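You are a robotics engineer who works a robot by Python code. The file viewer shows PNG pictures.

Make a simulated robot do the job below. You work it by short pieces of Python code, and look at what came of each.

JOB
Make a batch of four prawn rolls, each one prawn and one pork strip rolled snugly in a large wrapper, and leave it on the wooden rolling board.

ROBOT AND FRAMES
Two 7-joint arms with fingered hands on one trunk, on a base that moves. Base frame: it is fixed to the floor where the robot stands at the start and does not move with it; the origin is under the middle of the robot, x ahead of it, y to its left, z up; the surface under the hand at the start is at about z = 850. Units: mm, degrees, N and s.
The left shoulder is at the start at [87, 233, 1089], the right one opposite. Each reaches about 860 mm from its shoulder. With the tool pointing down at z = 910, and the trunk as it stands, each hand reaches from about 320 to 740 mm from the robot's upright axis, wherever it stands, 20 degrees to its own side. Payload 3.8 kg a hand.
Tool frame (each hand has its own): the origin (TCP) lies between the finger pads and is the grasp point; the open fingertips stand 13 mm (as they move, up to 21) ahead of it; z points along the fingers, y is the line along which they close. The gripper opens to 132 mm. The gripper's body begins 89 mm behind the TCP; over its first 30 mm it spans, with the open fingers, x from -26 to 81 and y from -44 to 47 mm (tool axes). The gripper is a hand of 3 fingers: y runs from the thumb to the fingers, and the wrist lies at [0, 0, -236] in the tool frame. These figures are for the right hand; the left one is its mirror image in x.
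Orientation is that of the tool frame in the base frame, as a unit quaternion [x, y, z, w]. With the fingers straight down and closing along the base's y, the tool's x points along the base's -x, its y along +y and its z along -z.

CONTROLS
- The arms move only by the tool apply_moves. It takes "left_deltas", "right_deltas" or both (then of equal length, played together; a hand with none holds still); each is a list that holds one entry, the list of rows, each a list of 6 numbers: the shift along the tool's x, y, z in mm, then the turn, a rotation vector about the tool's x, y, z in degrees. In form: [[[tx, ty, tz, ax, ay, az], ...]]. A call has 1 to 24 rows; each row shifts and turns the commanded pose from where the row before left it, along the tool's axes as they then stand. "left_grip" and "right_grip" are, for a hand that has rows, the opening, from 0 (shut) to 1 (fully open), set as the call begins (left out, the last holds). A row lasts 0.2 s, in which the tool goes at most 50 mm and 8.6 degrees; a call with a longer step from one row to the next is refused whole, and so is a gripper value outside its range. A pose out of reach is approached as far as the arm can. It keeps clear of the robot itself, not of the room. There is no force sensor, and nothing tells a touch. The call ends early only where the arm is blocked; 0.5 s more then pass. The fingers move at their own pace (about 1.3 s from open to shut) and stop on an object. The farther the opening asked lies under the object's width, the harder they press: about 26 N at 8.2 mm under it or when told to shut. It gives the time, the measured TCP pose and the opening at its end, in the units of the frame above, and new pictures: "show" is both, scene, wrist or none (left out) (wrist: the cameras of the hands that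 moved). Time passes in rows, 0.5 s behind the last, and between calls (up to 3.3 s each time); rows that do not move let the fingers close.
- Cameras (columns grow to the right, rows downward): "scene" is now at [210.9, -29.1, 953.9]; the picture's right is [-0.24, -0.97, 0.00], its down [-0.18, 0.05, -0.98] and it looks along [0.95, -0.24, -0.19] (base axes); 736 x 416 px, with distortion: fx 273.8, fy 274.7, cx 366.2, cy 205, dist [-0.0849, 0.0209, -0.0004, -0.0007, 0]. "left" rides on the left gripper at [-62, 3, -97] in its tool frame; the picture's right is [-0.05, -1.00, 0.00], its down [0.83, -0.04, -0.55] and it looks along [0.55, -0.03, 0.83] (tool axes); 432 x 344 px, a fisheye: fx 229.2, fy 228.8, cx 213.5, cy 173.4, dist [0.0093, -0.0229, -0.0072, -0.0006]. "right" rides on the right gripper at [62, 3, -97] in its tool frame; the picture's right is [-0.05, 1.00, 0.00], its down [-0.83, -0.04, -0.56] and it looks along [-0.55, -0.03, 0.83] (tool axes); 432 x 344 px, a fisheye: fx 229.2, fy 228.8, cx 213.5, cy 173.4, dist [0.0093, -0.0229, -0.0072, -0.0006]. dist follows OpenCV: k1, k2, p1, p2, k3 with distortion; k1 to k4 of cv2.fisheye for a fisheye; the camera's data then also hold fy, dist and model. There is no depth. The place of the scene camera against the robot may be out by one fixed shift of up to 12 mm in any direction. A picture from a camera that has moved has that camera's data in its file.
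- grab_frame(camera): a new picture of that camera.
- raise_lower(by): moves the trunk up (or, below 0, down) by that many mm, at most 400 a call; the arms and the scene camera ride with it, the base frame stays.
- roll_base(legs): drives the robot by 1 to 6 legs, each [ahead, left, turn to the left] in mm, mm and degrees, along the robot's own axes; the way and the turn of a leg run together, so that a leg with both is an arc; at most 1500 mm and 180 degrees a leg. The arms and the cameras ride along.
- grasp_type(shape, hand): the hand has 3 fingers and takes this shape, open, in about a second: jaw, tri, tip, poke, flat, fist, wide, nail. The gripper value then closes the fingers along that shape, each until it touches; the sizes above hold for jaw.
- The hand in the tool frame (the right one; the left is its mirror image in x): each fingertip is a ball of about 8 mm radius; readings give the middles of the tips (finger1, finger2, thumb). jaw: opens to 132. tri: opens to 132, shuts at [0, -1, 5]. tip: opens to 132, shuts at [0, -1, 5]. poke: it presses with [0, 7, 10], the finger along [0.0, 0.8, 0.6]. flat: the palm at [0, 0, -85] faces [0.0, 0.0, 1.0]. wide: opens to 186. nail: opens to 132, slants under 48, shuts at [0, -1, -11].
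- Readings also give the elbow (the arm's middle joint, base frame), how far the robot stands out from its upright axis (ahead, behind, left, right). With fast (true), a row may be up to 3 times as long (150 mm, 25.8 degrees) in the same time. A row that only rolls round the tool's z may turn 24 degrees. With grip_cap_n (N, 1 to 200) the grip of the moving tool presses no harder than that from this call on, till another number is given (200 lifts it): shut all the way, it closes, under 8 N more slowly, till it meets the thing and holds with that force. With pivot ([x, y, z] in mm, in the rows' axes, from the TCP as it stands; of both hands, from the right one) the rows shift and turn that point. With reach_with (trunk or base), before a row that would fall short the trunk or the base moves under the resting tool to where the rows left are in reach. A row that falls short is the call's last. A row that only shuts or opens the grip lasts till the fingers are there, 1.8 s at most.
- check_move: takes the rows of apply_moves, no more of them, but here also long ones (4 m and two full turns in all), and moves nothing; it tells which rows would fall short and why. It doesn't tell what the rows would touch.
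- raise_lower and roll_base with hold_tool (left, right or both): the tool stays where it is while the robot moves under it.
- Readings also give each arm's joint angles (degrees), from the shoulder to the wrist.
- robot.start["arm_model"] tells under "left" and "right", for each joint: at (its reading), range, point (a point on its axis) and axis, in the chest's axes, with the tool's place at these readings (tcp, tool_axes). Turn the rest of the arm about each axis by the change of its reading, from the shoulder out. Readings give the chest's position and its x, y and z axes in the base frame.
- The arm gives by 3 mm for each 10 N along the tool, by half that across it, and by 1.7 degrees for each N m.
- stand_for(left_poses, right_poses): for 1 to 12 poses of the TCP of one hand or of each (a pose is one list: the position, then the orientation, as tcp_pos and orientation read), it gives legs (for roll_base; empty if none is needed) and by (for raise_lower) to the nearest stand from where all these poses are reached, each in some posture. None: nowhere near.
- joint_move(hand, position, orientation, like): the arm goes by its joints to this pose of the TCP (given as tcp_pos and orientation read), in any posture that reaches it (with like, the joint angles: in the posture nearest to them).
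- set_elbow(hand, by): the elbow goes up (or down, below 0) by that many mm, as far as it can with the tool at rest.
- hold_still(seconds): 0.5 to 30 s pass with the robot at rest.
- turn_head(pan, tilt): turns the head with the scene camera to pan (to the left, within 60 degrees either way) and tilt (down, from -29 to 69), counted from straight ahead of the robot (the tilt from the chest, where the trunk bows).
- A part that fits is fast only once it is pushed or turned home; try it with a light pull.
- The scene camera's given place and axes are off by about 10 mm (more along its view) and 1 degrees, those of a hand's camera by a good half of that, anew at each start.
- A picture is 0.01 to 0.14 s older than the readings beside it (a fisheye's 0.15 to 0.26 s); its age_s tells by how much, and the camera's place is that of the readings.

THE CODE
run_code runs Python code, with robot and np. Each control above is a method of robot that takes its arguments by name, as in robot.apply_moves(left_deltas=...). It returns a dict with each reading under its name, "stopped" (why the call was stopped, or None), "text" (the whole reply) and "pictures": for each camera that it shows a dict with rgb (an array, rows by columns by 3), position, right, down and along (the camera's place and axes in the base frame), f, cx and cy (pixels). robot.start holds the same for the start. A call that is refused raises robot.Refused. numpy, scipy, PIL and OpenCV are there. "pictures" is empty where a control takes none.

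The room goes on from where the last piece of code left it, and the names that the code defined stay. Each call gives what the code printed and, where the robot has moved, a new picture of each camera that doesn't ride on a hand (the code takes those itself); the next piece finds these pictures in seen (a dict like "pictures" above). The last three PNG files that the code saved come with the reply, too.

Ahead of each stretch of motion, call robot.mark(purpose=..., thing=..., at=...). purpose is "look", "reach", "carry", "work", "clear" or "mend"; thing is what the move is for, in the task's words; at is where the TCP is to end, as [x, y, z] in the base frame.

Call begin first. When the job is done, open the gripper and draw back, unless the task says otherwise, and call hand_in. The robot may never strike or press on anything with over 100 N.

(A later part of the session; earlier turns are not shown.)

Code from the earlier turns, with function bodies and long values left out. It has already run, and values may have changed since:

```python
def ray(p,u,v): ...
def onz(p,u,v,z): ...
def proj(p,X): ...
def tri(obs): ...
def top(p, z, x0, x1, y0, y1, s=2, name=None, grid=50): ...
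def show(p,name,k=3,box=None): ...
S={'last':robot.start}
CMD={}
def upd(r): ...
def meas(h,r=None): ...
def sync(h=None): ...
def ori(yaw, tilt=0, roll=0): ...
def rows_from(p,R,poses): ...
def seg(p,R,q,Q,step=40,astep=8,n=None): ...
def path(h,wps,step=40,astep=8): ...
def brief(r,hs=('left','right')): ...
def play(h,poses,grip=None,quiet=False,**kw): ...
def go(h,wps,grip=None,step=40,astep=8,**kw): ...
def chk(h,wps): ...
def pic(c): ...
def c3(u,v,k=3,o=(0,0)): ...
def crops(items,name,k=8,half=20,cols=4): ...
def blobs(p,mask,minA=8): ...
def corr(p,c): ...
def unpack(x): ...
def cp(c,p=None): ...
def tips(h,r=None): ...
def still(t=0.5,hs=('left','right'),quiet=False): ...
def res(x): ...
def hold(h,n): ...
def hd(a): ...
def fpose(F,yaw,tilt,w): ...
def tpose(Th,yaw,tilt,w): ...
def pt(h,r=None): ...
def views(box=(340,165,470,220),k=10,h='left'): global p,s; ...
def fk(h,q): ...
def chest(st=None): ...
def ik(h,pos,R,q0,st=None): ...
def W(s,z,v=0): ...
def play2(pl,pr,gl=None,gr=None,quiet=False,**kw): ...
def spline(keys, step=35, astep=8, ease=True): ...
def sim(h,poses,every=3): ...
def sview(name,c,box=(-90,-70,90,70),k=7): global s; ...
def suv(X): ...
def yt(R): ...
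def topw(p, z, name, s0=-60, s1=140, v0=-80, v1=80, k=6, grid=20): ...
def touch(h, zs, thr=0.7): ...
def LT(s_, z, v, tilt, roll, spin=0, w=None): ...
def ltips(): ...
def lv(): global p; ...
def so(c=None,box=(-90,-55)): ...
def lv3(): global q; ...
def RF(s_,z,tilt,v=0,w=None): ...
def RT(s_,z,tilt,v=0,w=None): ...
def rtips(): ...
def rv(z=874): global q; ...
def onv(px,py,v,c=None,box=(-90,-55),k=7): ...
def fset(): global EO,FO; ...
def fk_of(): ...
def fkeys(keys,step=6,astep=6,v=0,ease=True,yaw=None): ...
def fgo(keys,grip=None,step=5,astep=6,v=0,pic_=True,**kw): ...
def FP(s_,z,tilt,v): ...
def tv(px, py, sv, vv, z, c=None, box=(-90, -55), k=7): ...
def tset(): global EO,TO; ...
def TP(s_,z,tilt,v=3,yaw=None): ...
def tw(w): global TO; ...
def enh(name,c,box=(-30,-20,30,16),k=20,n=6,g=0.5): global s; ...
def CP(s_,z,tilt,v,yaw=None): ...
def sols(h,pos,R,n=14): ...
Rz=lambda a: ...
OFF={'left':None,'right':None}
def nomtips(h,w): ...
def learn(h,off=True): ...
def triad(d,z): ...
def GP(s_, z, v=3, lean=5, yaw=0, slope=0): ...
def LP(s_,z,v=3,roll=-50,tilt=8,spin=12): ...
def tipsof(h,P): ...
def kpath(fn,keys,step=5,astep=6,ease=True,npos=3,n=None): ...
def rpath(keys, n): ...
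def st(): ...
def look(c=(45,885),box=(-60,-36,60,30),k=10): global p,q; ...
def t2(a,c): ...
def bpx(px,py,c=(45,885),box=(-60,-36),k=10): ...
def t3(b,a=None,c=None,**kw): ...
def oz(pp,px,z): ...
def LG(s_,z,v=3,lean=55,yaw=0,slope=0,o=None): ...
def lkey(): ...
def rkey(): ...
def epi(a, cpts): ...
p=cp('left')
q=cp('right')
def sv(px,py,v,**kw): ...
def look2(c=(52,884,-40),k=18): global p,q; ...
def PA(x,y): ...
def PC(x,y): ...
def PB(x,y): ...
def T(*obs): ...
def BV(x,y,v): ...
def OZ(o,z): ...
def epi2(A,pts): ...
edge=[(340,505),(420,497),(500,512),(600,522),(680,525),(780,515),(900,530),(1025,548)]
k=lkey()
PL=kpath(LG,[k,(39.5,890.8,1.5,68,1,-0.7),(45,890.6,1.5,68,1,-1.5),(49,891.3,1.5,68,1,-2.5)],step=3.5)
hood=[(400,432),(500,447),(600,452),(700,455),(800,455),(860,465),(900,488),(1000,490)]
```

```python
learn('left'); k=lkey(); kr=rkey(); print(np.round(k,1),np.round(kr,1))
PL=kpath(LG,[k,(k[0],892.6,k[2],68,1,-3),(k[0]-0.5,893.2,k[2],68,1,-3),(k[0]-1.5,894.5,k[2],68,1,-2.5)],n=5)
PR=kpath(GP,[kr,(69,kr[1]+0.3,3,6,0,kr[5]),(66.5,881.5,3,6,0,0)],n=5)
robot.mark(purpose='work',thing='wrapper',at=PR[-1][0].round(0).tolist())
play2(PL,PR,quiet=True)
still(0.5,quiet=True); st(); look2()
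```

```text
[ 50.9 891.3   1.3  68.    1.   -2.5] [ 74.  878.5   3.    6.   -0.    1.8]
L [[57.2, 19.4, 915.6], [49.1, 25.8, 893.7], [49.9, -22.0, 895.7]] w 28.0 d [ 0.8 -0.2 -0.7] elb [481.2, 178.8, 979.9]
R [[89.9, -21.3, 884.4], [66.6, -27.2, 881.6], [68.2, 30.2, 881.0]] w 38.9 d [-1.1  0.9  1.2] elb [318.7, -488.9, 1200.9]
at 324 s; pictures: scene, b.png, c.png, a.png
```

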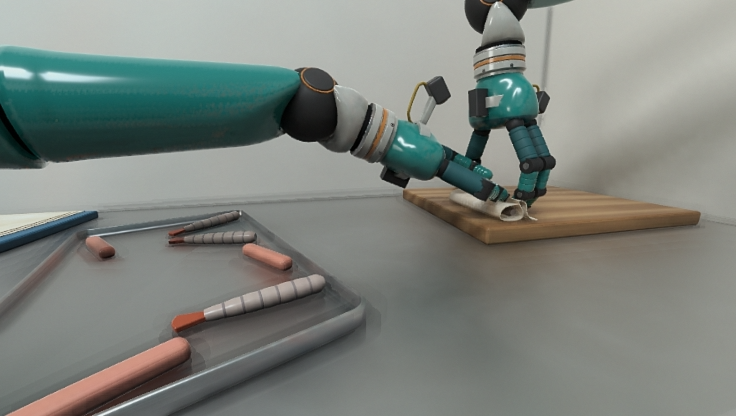

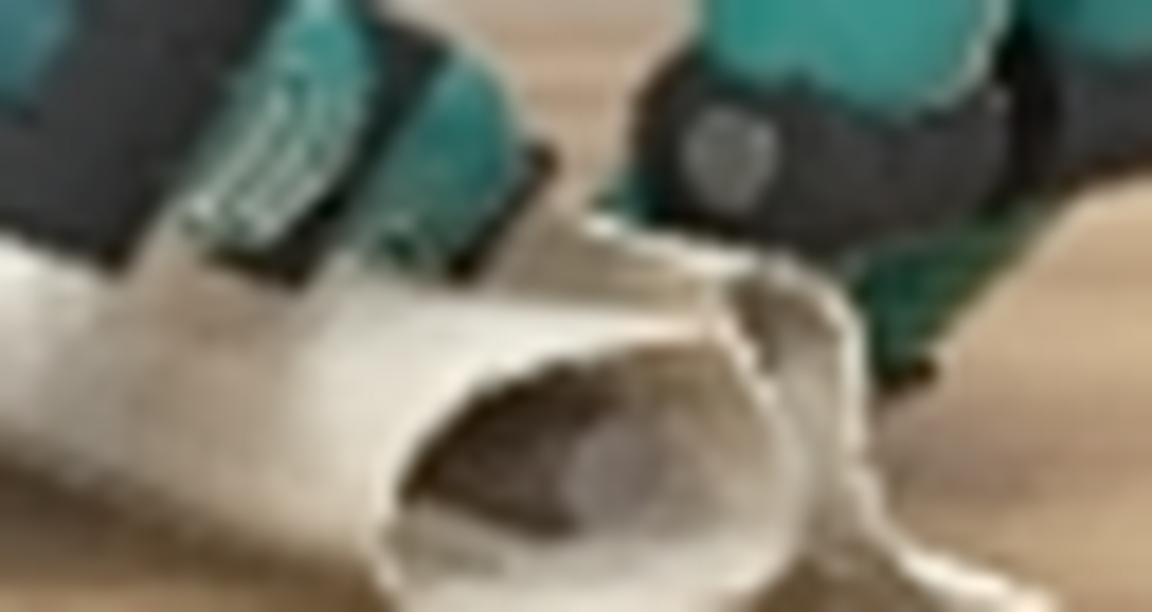

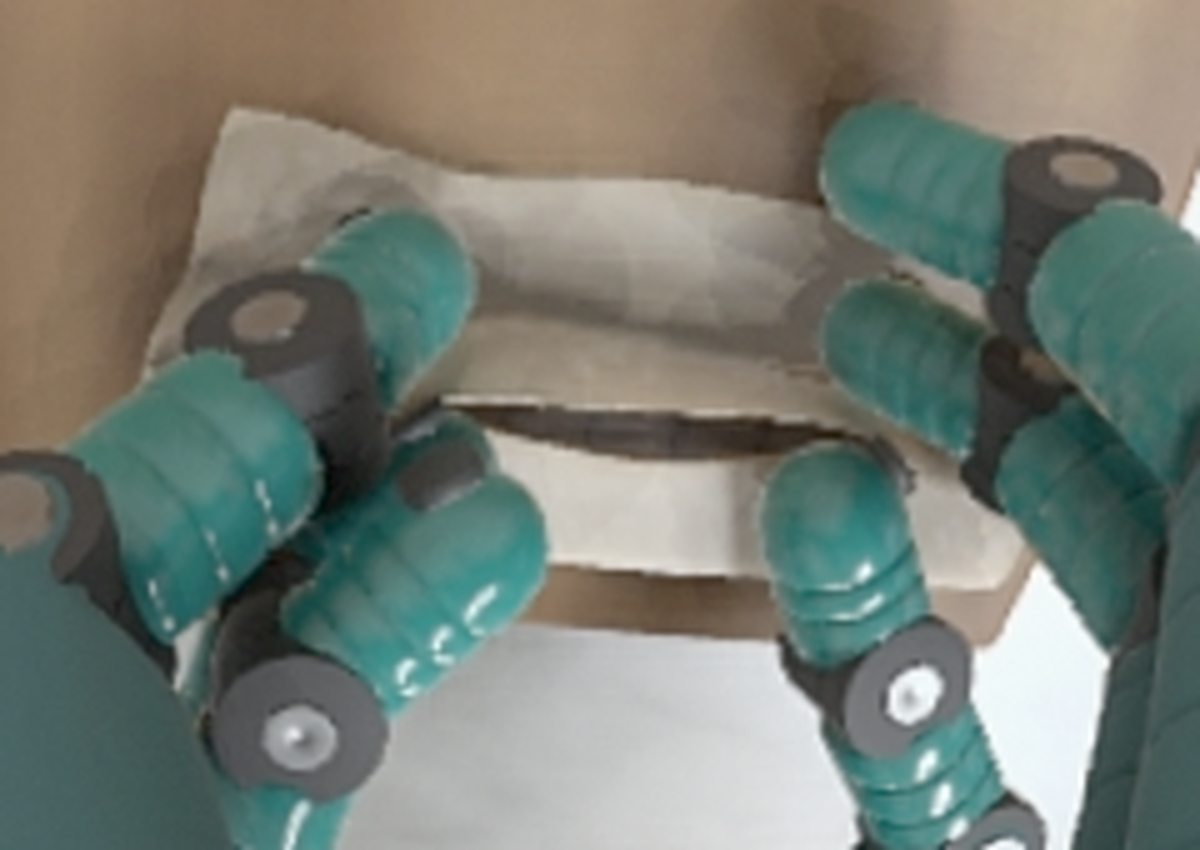

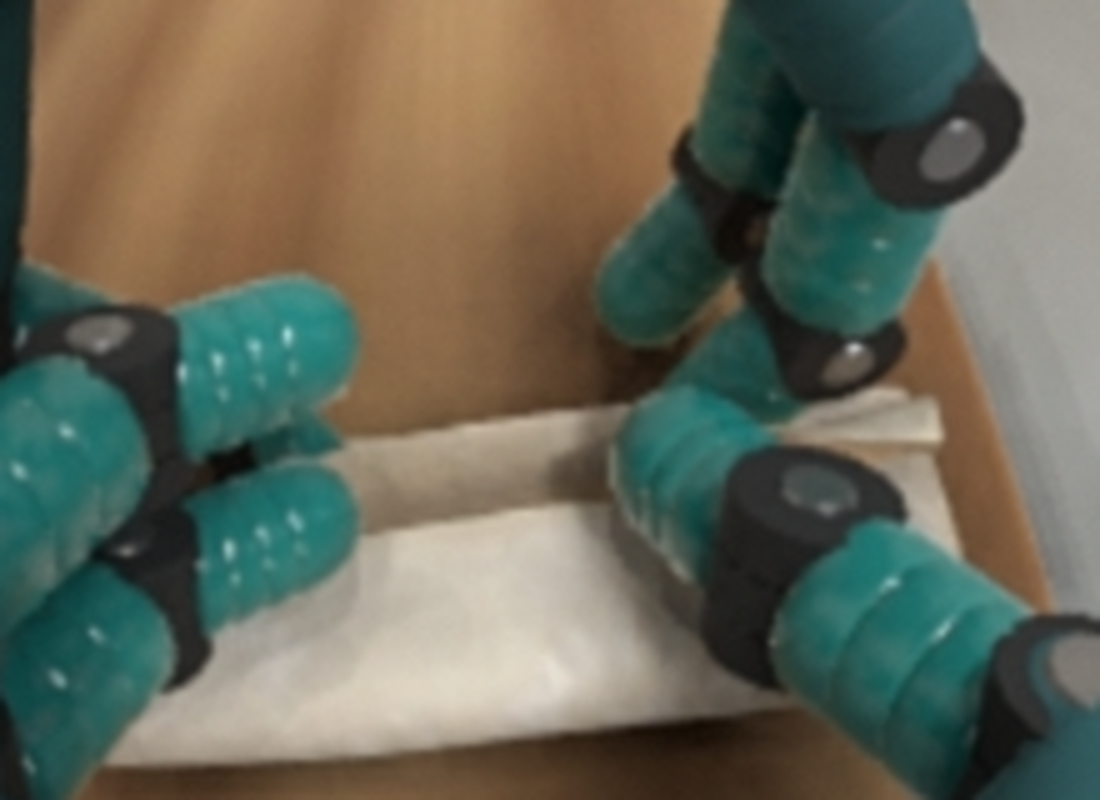

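```python
learn('left'); k=lkey(); kr=rkey(); print(np.round(k,1),np.round(kr,1))
PL=kpath(LG,[k,(44,901,1.5,68,1,-1),(30,910,1.5,66,1,0),(10,911,1.5,65,1,0),(-4,903,1.5,65,1,0)],step=10)
PR=kpath(GP,[kr,(68,879,3,6,0,1.5)],n=2)
robot.mark(purpose='mend',thing='wrapper',at=PL[-1][0].round(0).tolist())
play2(PL,PR,quiet=True)
still(0.5,quiet=True); st(); look2()
```

```text
[ 49.6 894.7   1.9  68.    1.   -2.5] [ 66.5 881.5   3.    6.   -0.    0. ]
L [[5.0, 16.7, 923.1], [-4.1, 24.0, 901.8], [-3.3, -23.8, 901.8]] w 28.0 d [ 2.3 -0.2  0.4] elb [491.5, 227.2, 998.1]
R [[90.6, -22.6, 883.7], [67.9, -27.4, 881.4], [68.6, 28.9, 881.6]] w 38.9 d [ 0.  -0.2 -1.2] elb [312.1, -488.1, 1201.1]
at 327 s; pictures: scene, b.png, c.png, a.png
```

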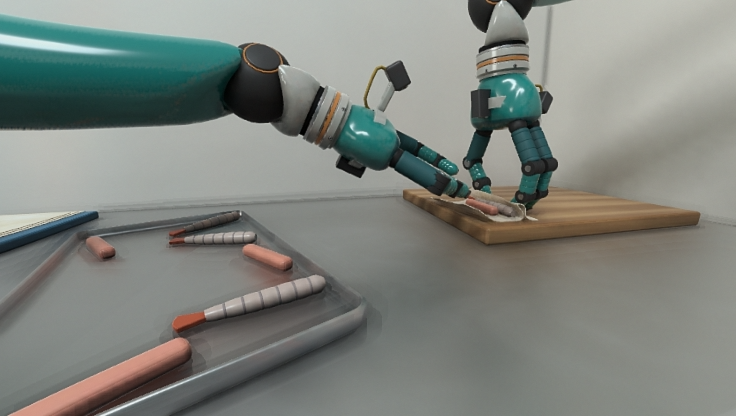

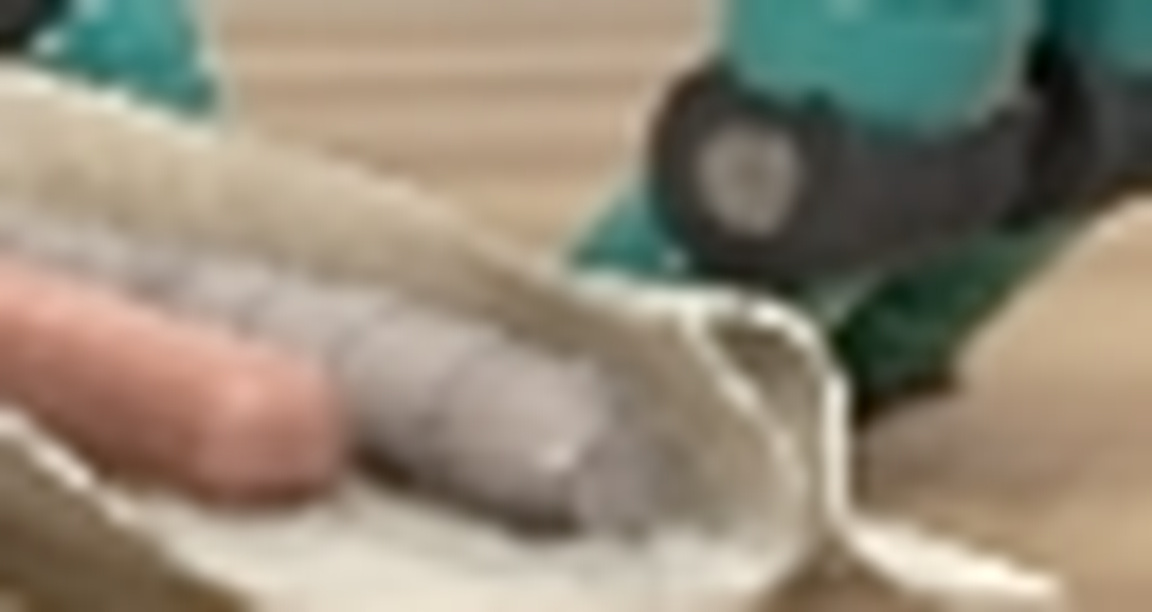

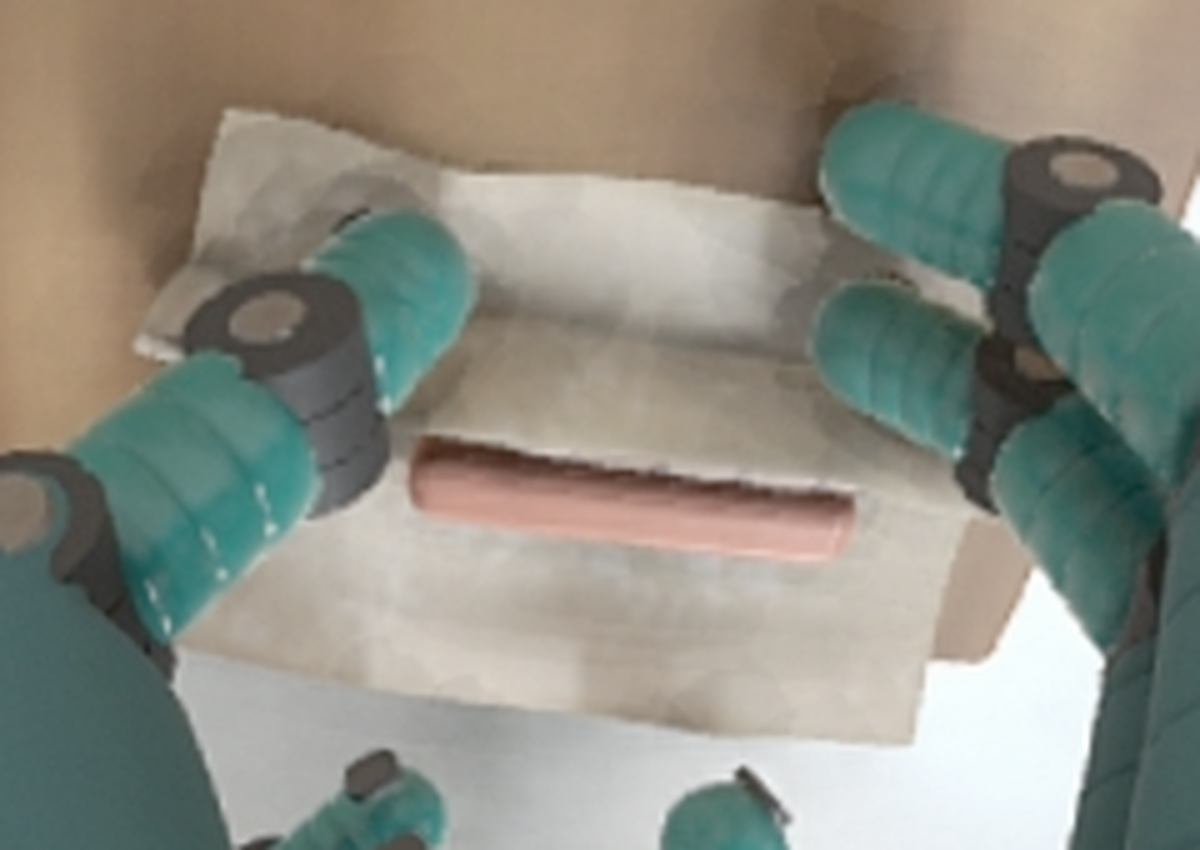

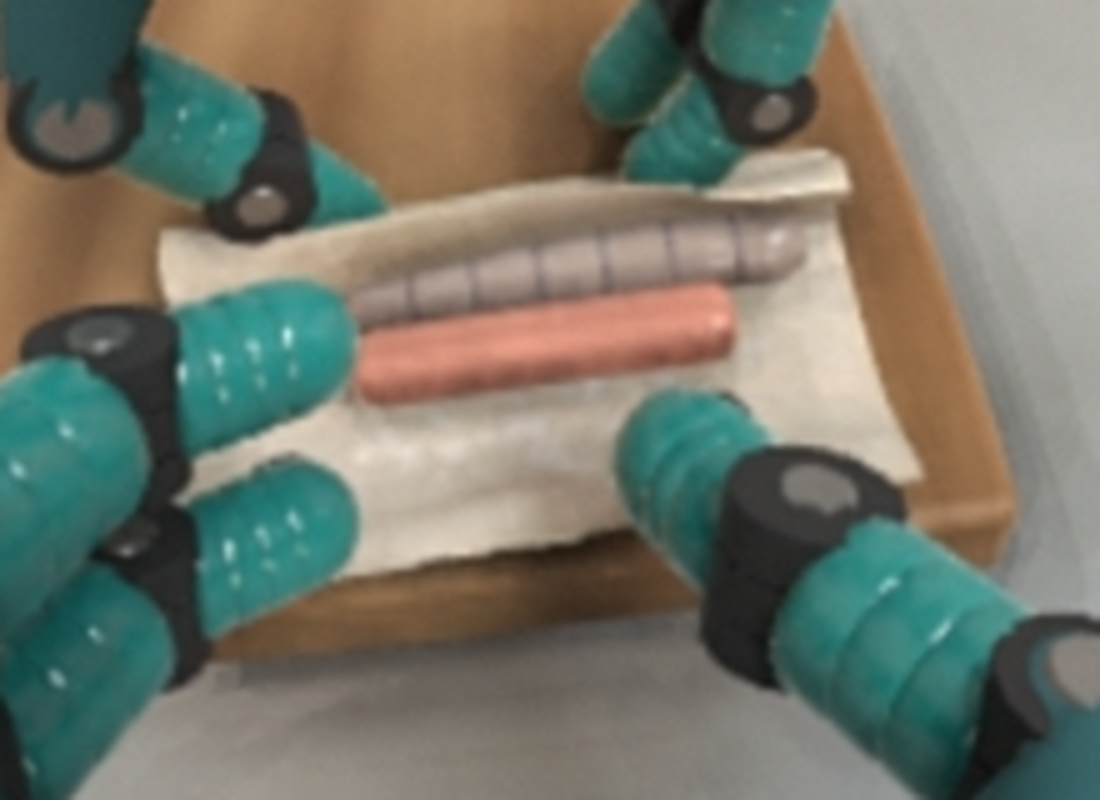

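```python
print('flap corner',T(PA(922,478),PC(912,742)))
edge=[(180,655),(300,680),(450,697),(600,715),(750,735),(912,742)]
for a in [(360,573),(470,555),(600,532)]: print('flap',epi2(PA(*a),edge))
print('pork near',T(PA(722,318),PC(845,525)),'far',T(PA(372,368),PC(425,478)),'near end',BV(270,430,-31))
print('head',T(PA(785,247),PB(600,470)),BV(600,470,-43))
hood=[(400,425),(500,442),(600,455),(700,478),(800,487),(900,505),(1000,515)]
for a in [(330,232),(420,208),(500,190),(600,185),(760,195),(845,192)]: print('hood',epi2(PA(*a),hood))
print('hood near',BV(680,318,-52),BV(740,292,-52),'far',OZ(PA(165,235),888),OZ(PC(137,345),888))
topw(p,876,'a.png',-20,100,-70,75,7)
```

```text
flap corner (array([  0.8, -52. , 882.9]), np.float64(0.8))
flap [ -0.7  23.7 879.8]
flap [ -0.3   8.5 880.1]
flap [  0.1  -9.  881. ]
pork near (array([ 37.6, -31.1, 876. ]), np.float64(1.0)) far (array([ 37.6,  24. , 876.1]), np.float64(0.0)) near end [ 35.2 -31.  876.8]
head (array([ 50.9, -42.5, 875.8]), np.float64(0.4)) [ 50.9 -43.  876.1]
hood [ 55.4  27.  889.6]
hood [ 55.9  12.8 890.6]
hood [ 56.    0.2 891.4]
hood [ 54.4 -14.9 890.6]
hood [ 50.7 -38.5 887.4]
hood [ 49.3 -49.9 886.3]
hood near [ 47.8 -52.  887.9] [ 52.1 -52.  889.3] far [ 65.1  58.5 888. ] [ 60.   57.3 888. ]
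at 327 s; pictures: a.png
```

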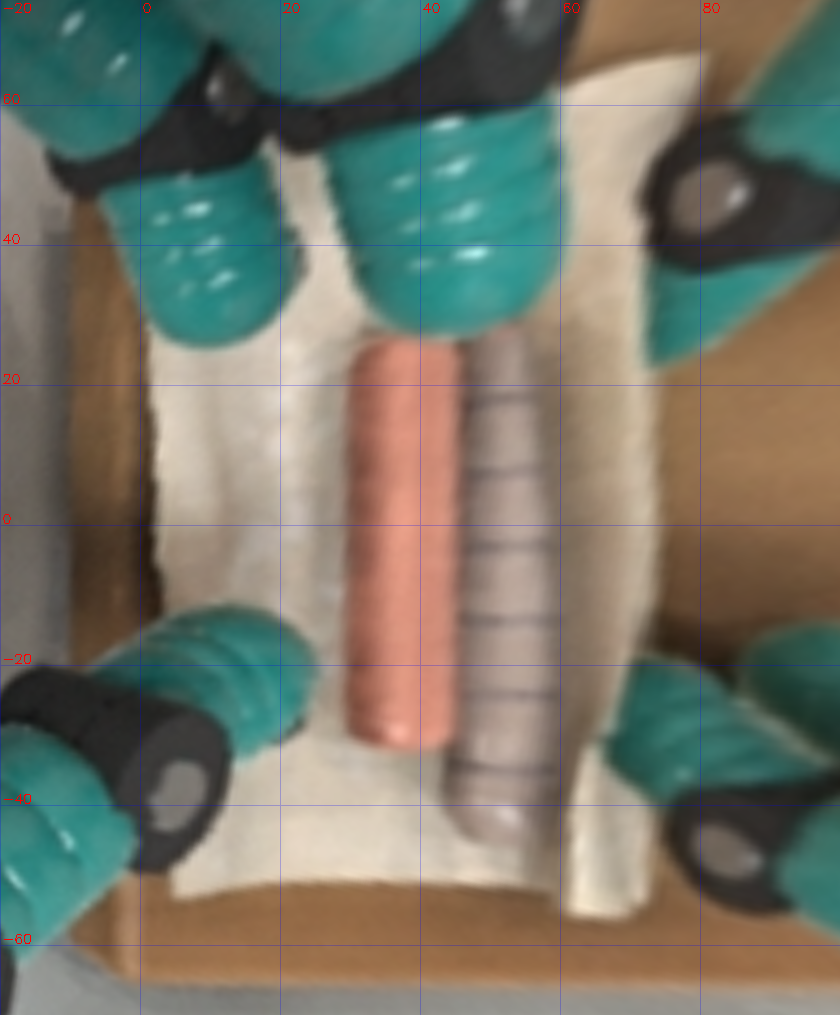

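```python
learn('left'); k=lkey(); kr=rkey(); print(np.round(k,1),np.round(kr,1))
PL=kpath(LG,[k,(-17,890,0,66,0,0),(-16,874,0,67,0,0),(-9,871,0,68,0,0),(-4,877,0,68,0,0),(3.2,883.3,0,68,0,0),(17,890.5,0,68,0,0),(25,892,0,68,0,0),(33,891,0,68,0,0)],step=7)
n0=len(PL)
R1=kpath(GP,[kr,(73,kr[1],3,6,0,1.5)],n=3)
R2=kpath(GP,[(73,kr[1],3,6,0,1.5),(69,880,3,6,1,0.5),(66.5,885.5,2,6,2,-1.5),(63.3,889.3,2,6,2,-2.5),(58.5,892.8,2,6,2,-3)],step=4.5)
PR=R1+[R1[-1]]*(n0-4)+R2
robot.mark(purpose='work',thing='wrapper',at=PR[-1][0].round(0).tolist())
print(len(PL),len(PR))
play2(PL,PR,quiet=True)
still(0.5,quiet=True); st(); look2()
```

```text
[ -3.7 901.8   0.1  65.    1.    0. ] [ 68.  879.    3.    6.   -0.    1.5]
15 20
L [[39.1, 16.1, 912.7], [31.1, 23.6, 891.0], [31.0, -24.2, 891.0]] w 28.0 d [ 2.3 -2.1  0.4] elb [481.6, 198.2, 979.3]
R [[84.2, -21.5, 895.9], [61.5, -28.8, 893.5], [60.5, 28.4, 890.5]] w 39.9 d [-0.5  2.1  2.3] elb [327.8, -477.8, 1203.2]
at 332 s; pictures: scene, b.png, c.png, a.png
```

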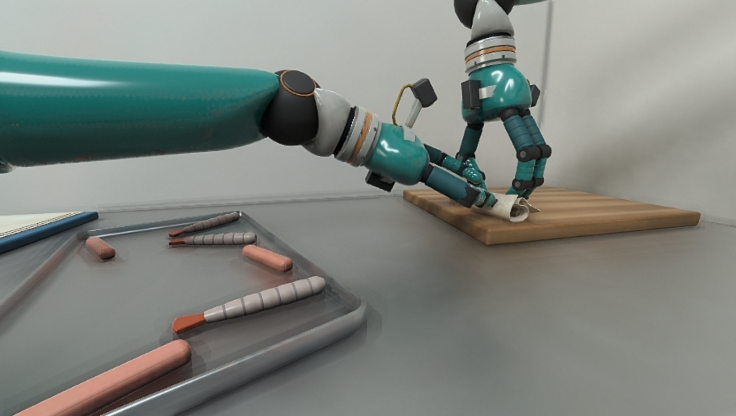

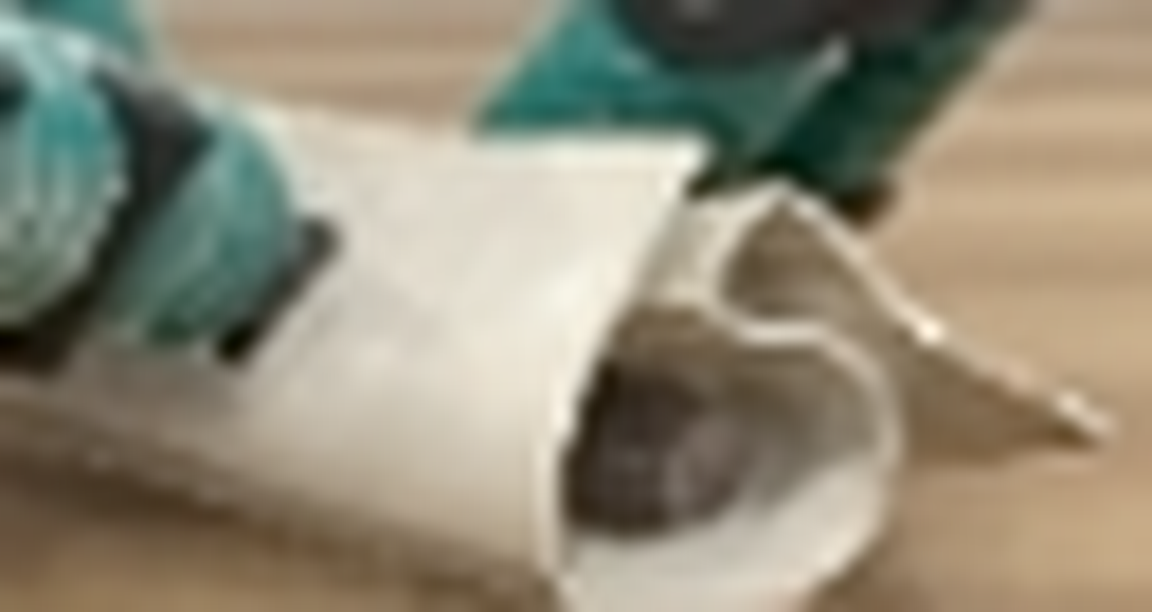

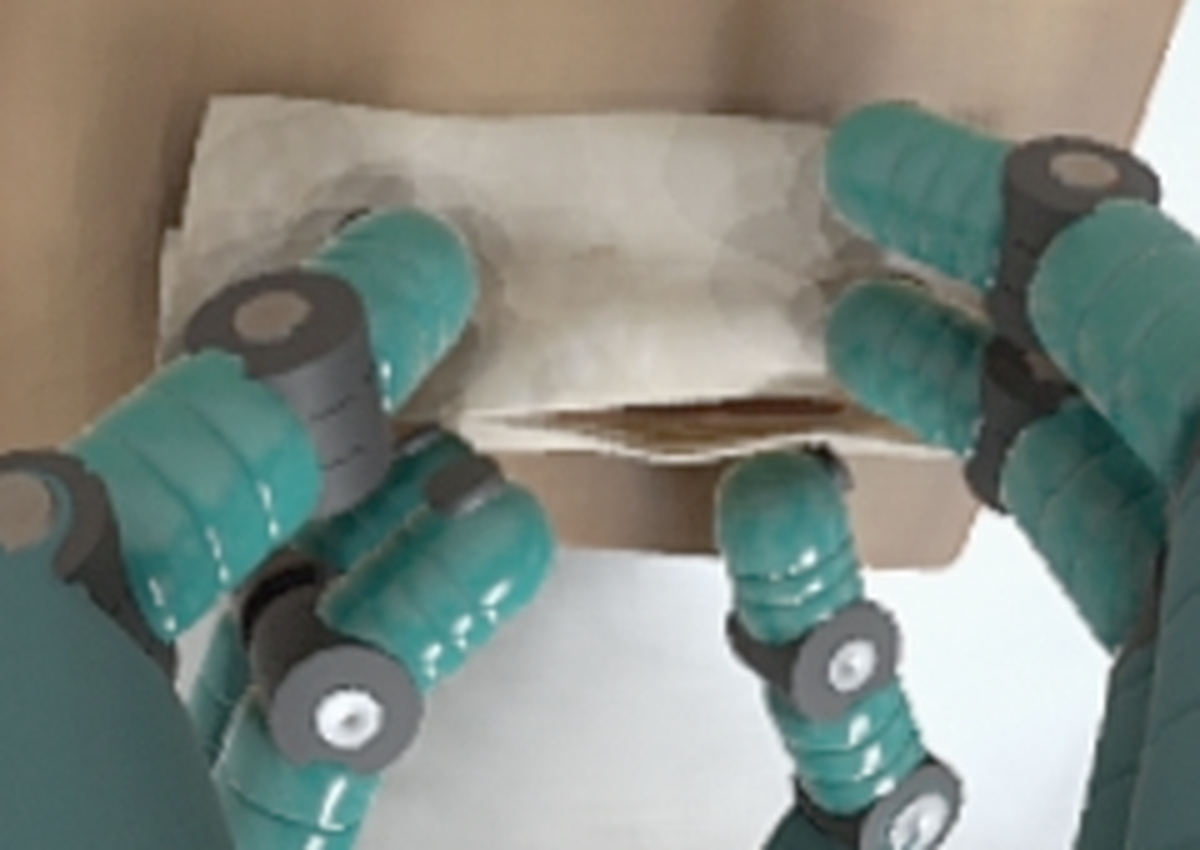

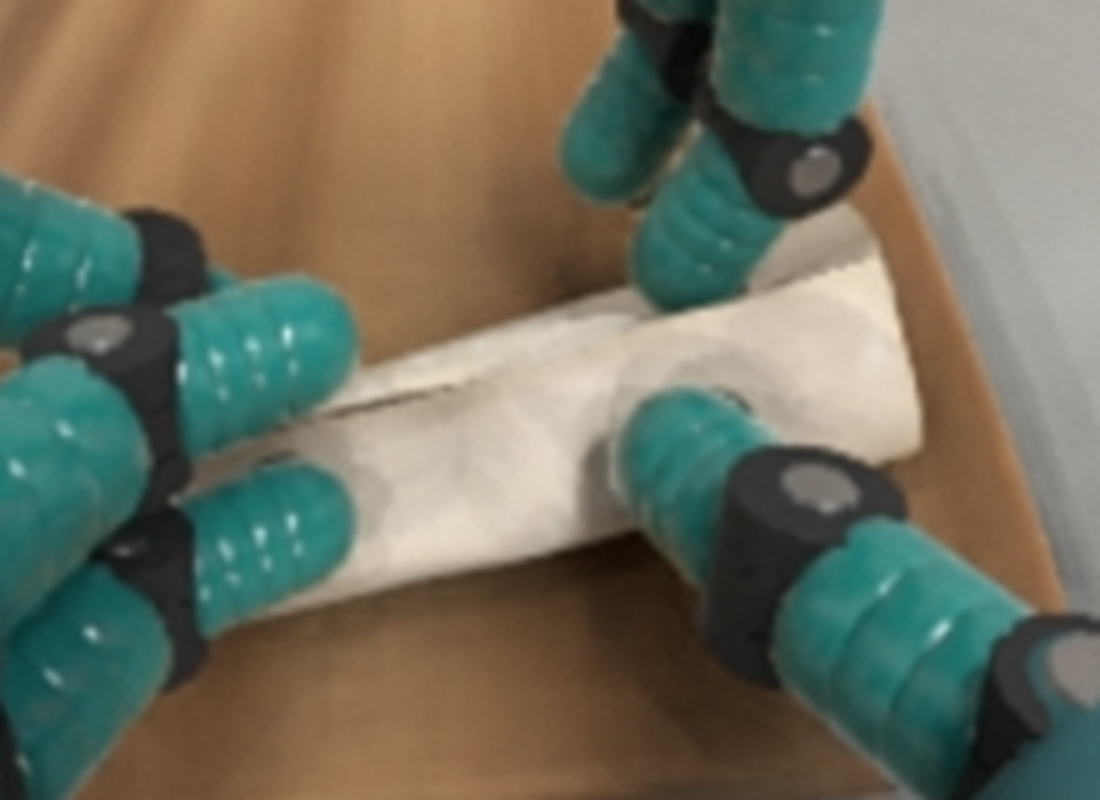

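```python
learn('right'); kr=rkey(); print(np.round(kr,1))
PR=kpath(GP,[kr,(66,895,1,6,1,-2),(80,893,2,6,0,0),(100,889,3,6,0,1.5)],step=9)
robot.mark(purpose='mend',thing='wrapper',at=PR[-1][0].round(0).tolist())
play('right',PR,quiet=True)
still(0.5,quiet=True); learn('right'); st(); look2((62,884,-40)); topw(q,870,'c.png',0,140,-70,75,7)
```

```text
[ 61.  892.   -0.1   6.    0.6  -2.6]
L [[41.5, 15.1, 912.8], [33.5, 22.6, 891.1], [33.4, -25.2, 891.1]] w 28.1 d [3.7 0.1 0.3] elb [483.2, 193.9, 977.0]
R [[120.4, -20.1, 889.9], [97.7, -25.5, 887.7], [96.2, 31.1, 887.9]] w 37.5 d [ 0.2 -0.6  3.7] elb [297.8, -498.1, 1201.5]
at 334 s; pictures: scene, b.png, a.png, c.png
```

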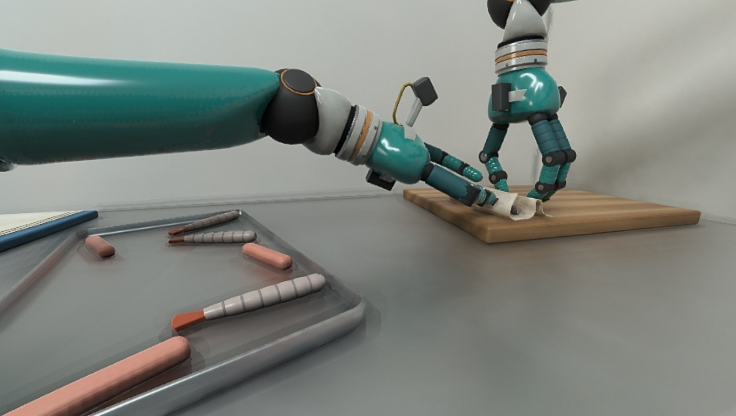

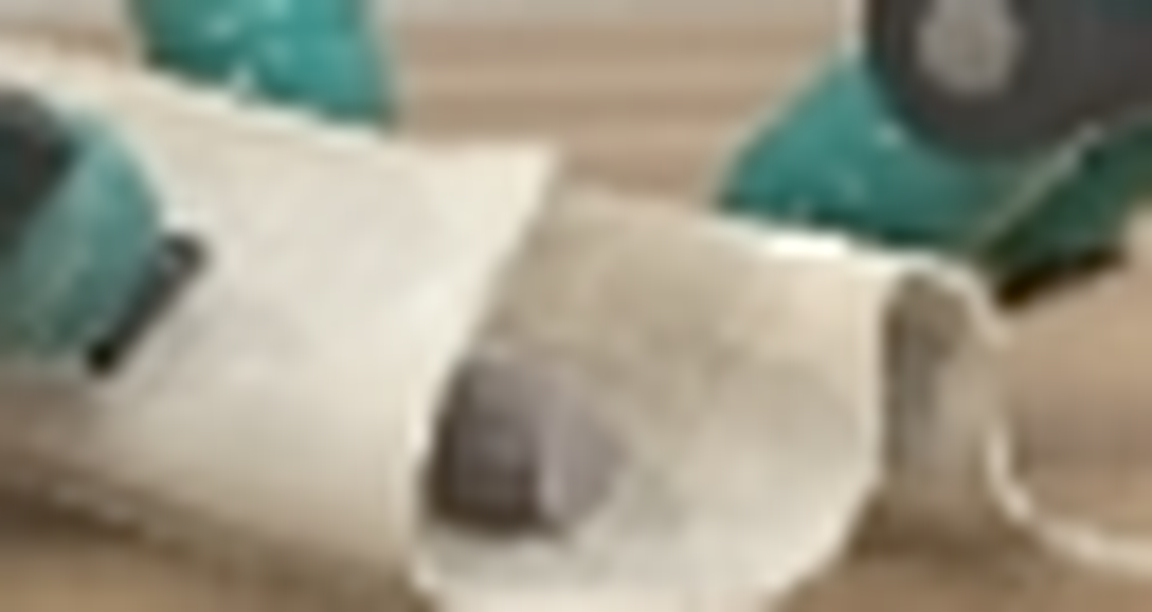

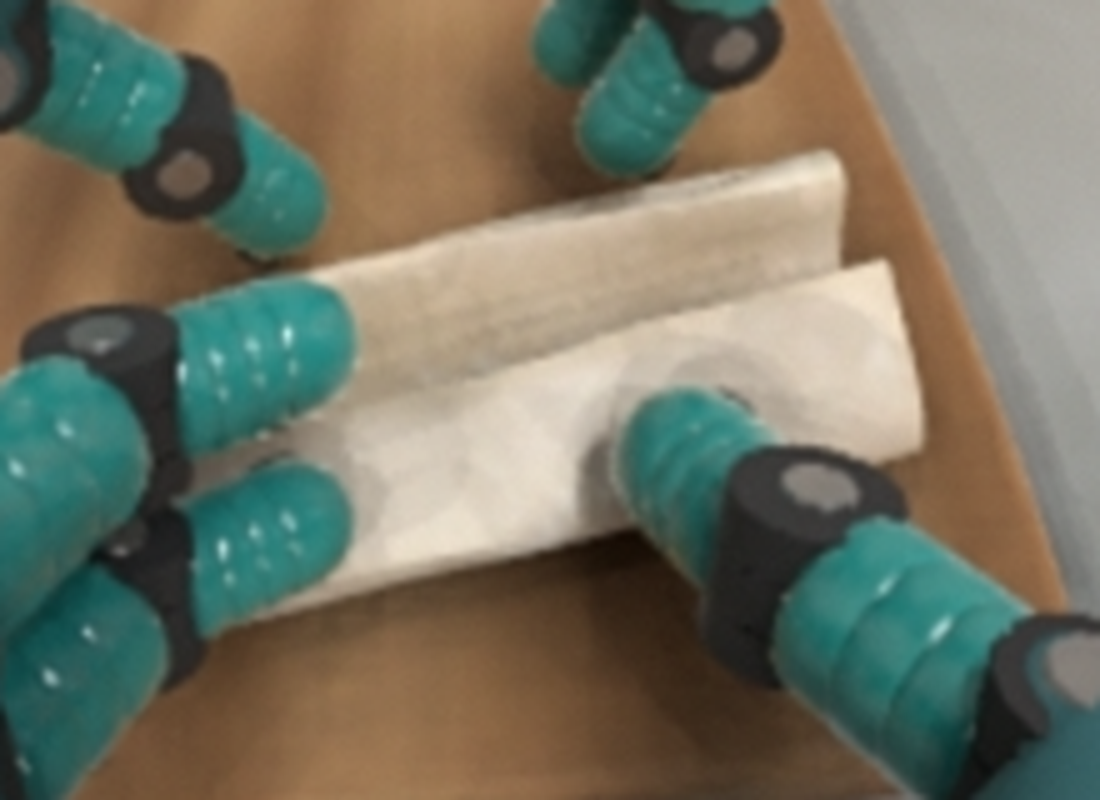

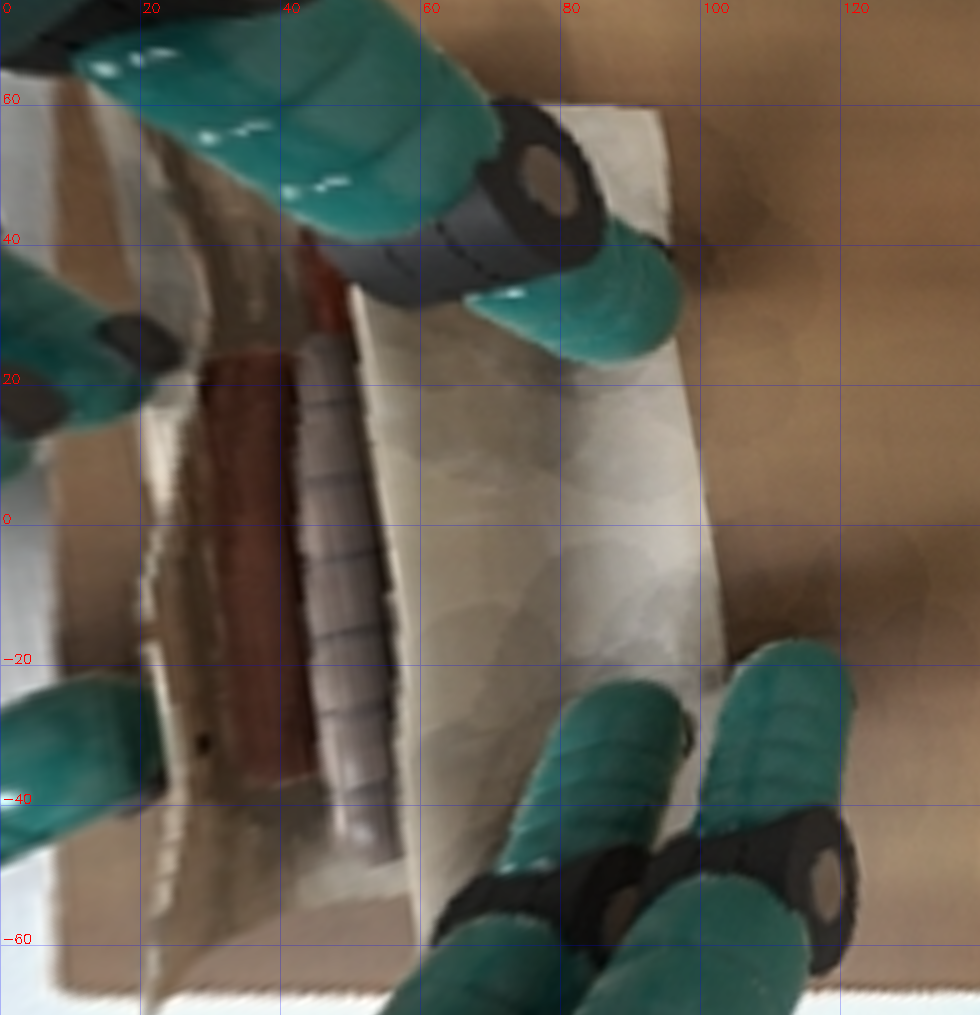

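```python
learn('left'); k=lkey(); kr=rkey(); print(np.round(k,1),np.round(kr,1))
PL=kpath(LG,[k,(34.5,894,-1.2,68,1,0),(36.5,896,-1.2,68,1.5,0),(40.5,895,-1.2,68,2,0),(43,891,-1.2,68,2,0)],step=3)
PR=kpath(GP,[kr,(95.5,882,3,6,5,1.5),(95,878,3,6,6,1.5)],step=3)
robot.mark(purpose='work',thing='wrapper',at=PL[-1][0].round(0).tolist())
play2(PL,PR,quiet=True)
still(0.5,quiet=True); st(); look2((62,884,-40))
```

```text
[ 33.5 891.1  -1.3  68.   -0.    0. ] [ 97.  887.7   2.8   6.    1.3   0.7]
L [[48.4, 16.3, 915.0], [40.2, 23.4, 893.3], [42.1, -24.3, 893.4]] w 27.2 d [ 2.6 -1.6 -2.1] elb [483.2, 191.8, 983.4]
R [[119.6, -16.9, 882.3], [97.5, -24.1, 880.0], [91.4, 32.1, 880.9]] w 38.1 d [-0.9 -1.   1.3] elb [296.7, -497.0, 1193.9]
at 336 s; pictures: scene, b.png, c.png, a.png
```

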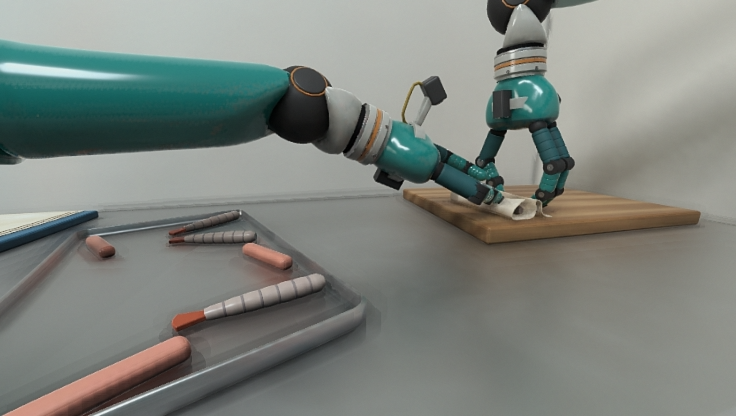

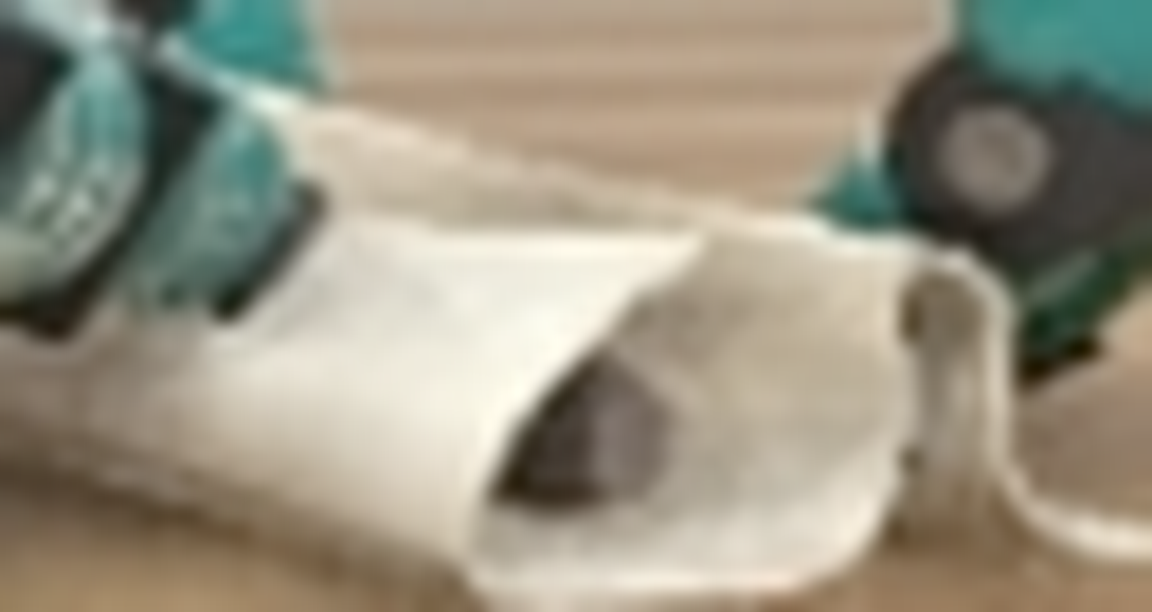

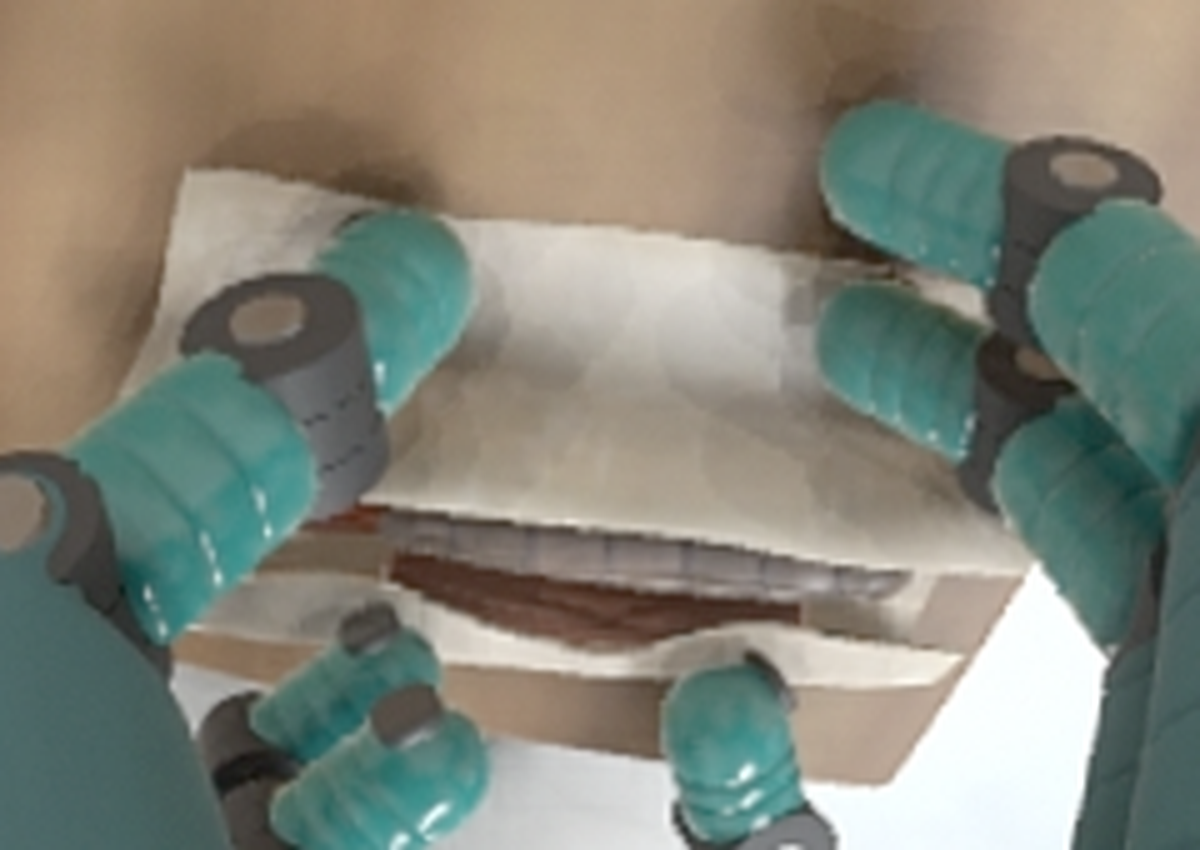

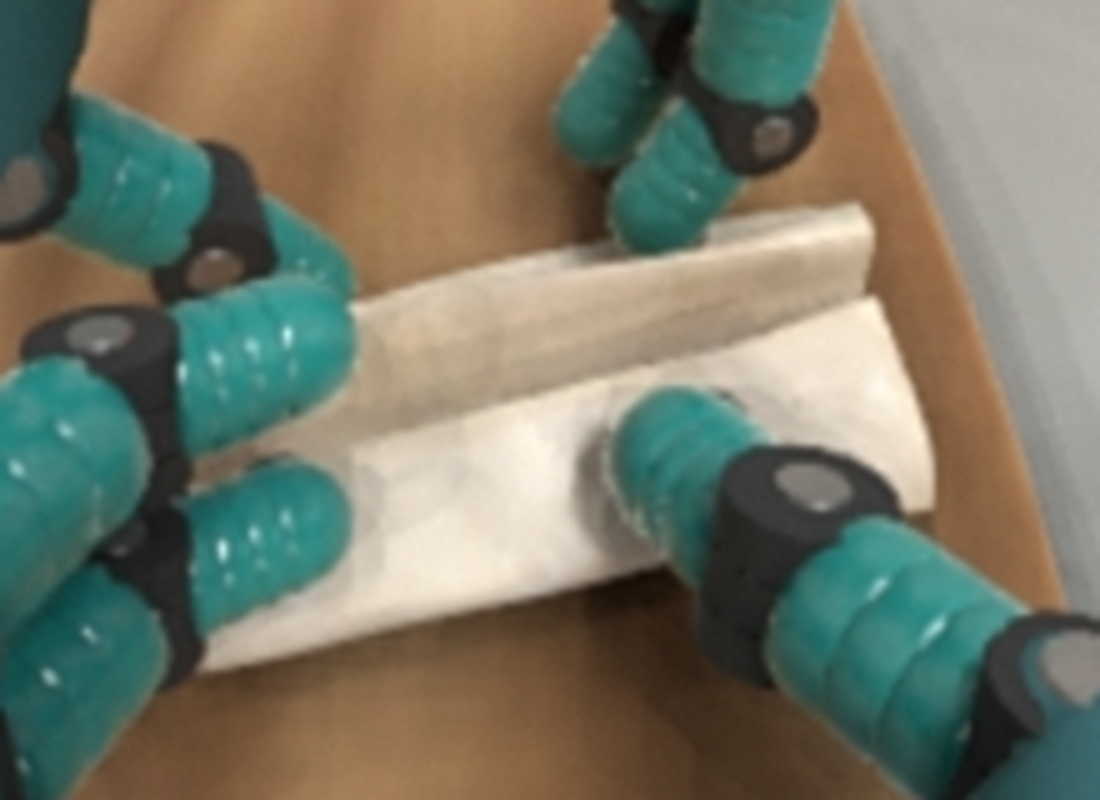

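```python
print('flap corner',T(PA(875,297),PC(965,657),PB(705,235)))
edge=[(215,600),(300,572),(380,575),(450,605),(540,640),(620,652),(700,632),(780,622),(870,640),(965,657)]
for a in [(360,447),(450,420),(540,398),(620,373),(700,350),(790,323)]: print('flap',epi2(PA(*a),edge))
hood=[(370,502),(500,508),(600,525),(700,540),(800,560),(900,568),(1030,570)]
for a in [(360,310),(460,285),(600,262),(720,245),(860,215)]: print('hood',epi2(PA(*a),hood))
print('head',T(PC(895,582),PB(620,430)),BV(620,430,-43))
for z in (875,878,881): print(z,'pork',OZ(PC(392,570),z),OZ(PC(800,612),z),'prawn',OZ(PC(385,530),z),OZ(PC(650,558),z))
print('rear near',BV(465,540,-50),[OZ(PA(*a),877) for a in [(210,670),(420,620),(650,568),(930,510)]])
```

```text
flap corner (array([ 61.7, -49.2, 891.9]), np.float64(1.9))
flap [ 51.4  18.1 886.7]
flap [ 51.3   5.7 889.7]
flap [ 52.1  -5.5 890.6]
flap [ 55.9 -15.2 888.9]
flap [ 59.2 -25.4 887.6]
flap [ 60.4 -36.9 889.3]
hood [ 71.2  18.1 891.2]
hood [ 72.9   4.4 891.4]
hood [ 73.5 -14.2 891.2]
hood [ 74.  -30.1 891.1]
hood [ 77.  -49.5 891. ]
head (array([ 61.6, -43.6, 878.4]), np.float64(0.3)) [ 61.8 -43.  878.4]
875 pork [ 43.4  23.7 875. ] [ 50.4 -34.3 875. ] prawn [ 50.6  25.8 875. ] [ 55.5 -10.2 875. ]
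878 pork [ 46.3  23.7 878. ] [ 53.1 -32.8 878. ] prawn [ 53.2  25.7 878. ] [ 58.1  -9.4 878. ]
881 pork [ 49.2  23.7 881. ] [ 55.8 -31.3 881. ] prawn [ 55.9  25.6 881. ] [ 60.6  -8.5 881. ]
rear near [ 44.9 -50.  873.8] [array([ 27. ,  39.5, 877. ]), array([ 31.3,  12.2, 877. ]), array([ 35.1, -16. , 877. ]), array([ 38.5, -51. , 877. ])]
at 336 s; pictures: none, as the robot has not moved
```

```python
learn('left'); k=lkey(); kr=rkey(); print(np.round(k,1),np.round(kr,1))
robot.mark(purpose='work',thing='wrapper',at=GP(77,878,3,6,6,1)[0].round(0).tolist())
play('right',[GP(95,882.5,3,6,6,1.5)],quiet=True)
o60=nomtips('right',58)+(OFF['right']-nomtips('right',38)); OFF['right']=o60
play('right',[GP(95,882.5,2,6,6,1.2),GP(95,882,2,6,6.5,1.2)],58/132,quiet=True,grip_cap_n=200)
OFF['right']=np.array(S['last']['right_fingertips'],float)
PR=kpath(GP,[rkey(),(94.5,878,2,6,6.5,1.0),(90,878,2,6,6.5,1.0),(77,878.3,2,6,6.5,1.0)],step=5)
PL=kpath(LG,[k,(45,895.5,-1,68,4,-1),(49.5,895.3,-1,68,6,-3),(52.5,892,-1,68,6.5,-4)],step=3.5)
play2([CMD['left']]*(len(PR)-1)+PL,PR,quiet=True)
still(0.5,quiet=True); st(); look2((62,884,-40))
```

```text
[ 41.2 893.3  -0.5  68.    2.    0. ] [ 95.  878.    3.    6.    6.    1.5]
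L [[58.8, 18.1, 912.7], [48.8, 23.8, 890.9], [55.5, -24.3, 894.0]] w 28.2 d [ 2.3 -1.2 -2.3] elb [488.3, 183.2, 1004.6]
R [[104.5, -26.1, 882.1], [82.1, -33.4, 880.0], [73.2, 41.4, 880.8]] w 57.5 d [-1.7  0.4  1.7] elb [307.2, -495.1, 1204.0]
at 341 s; pictures: scene, b.png, c.png, a.png
```

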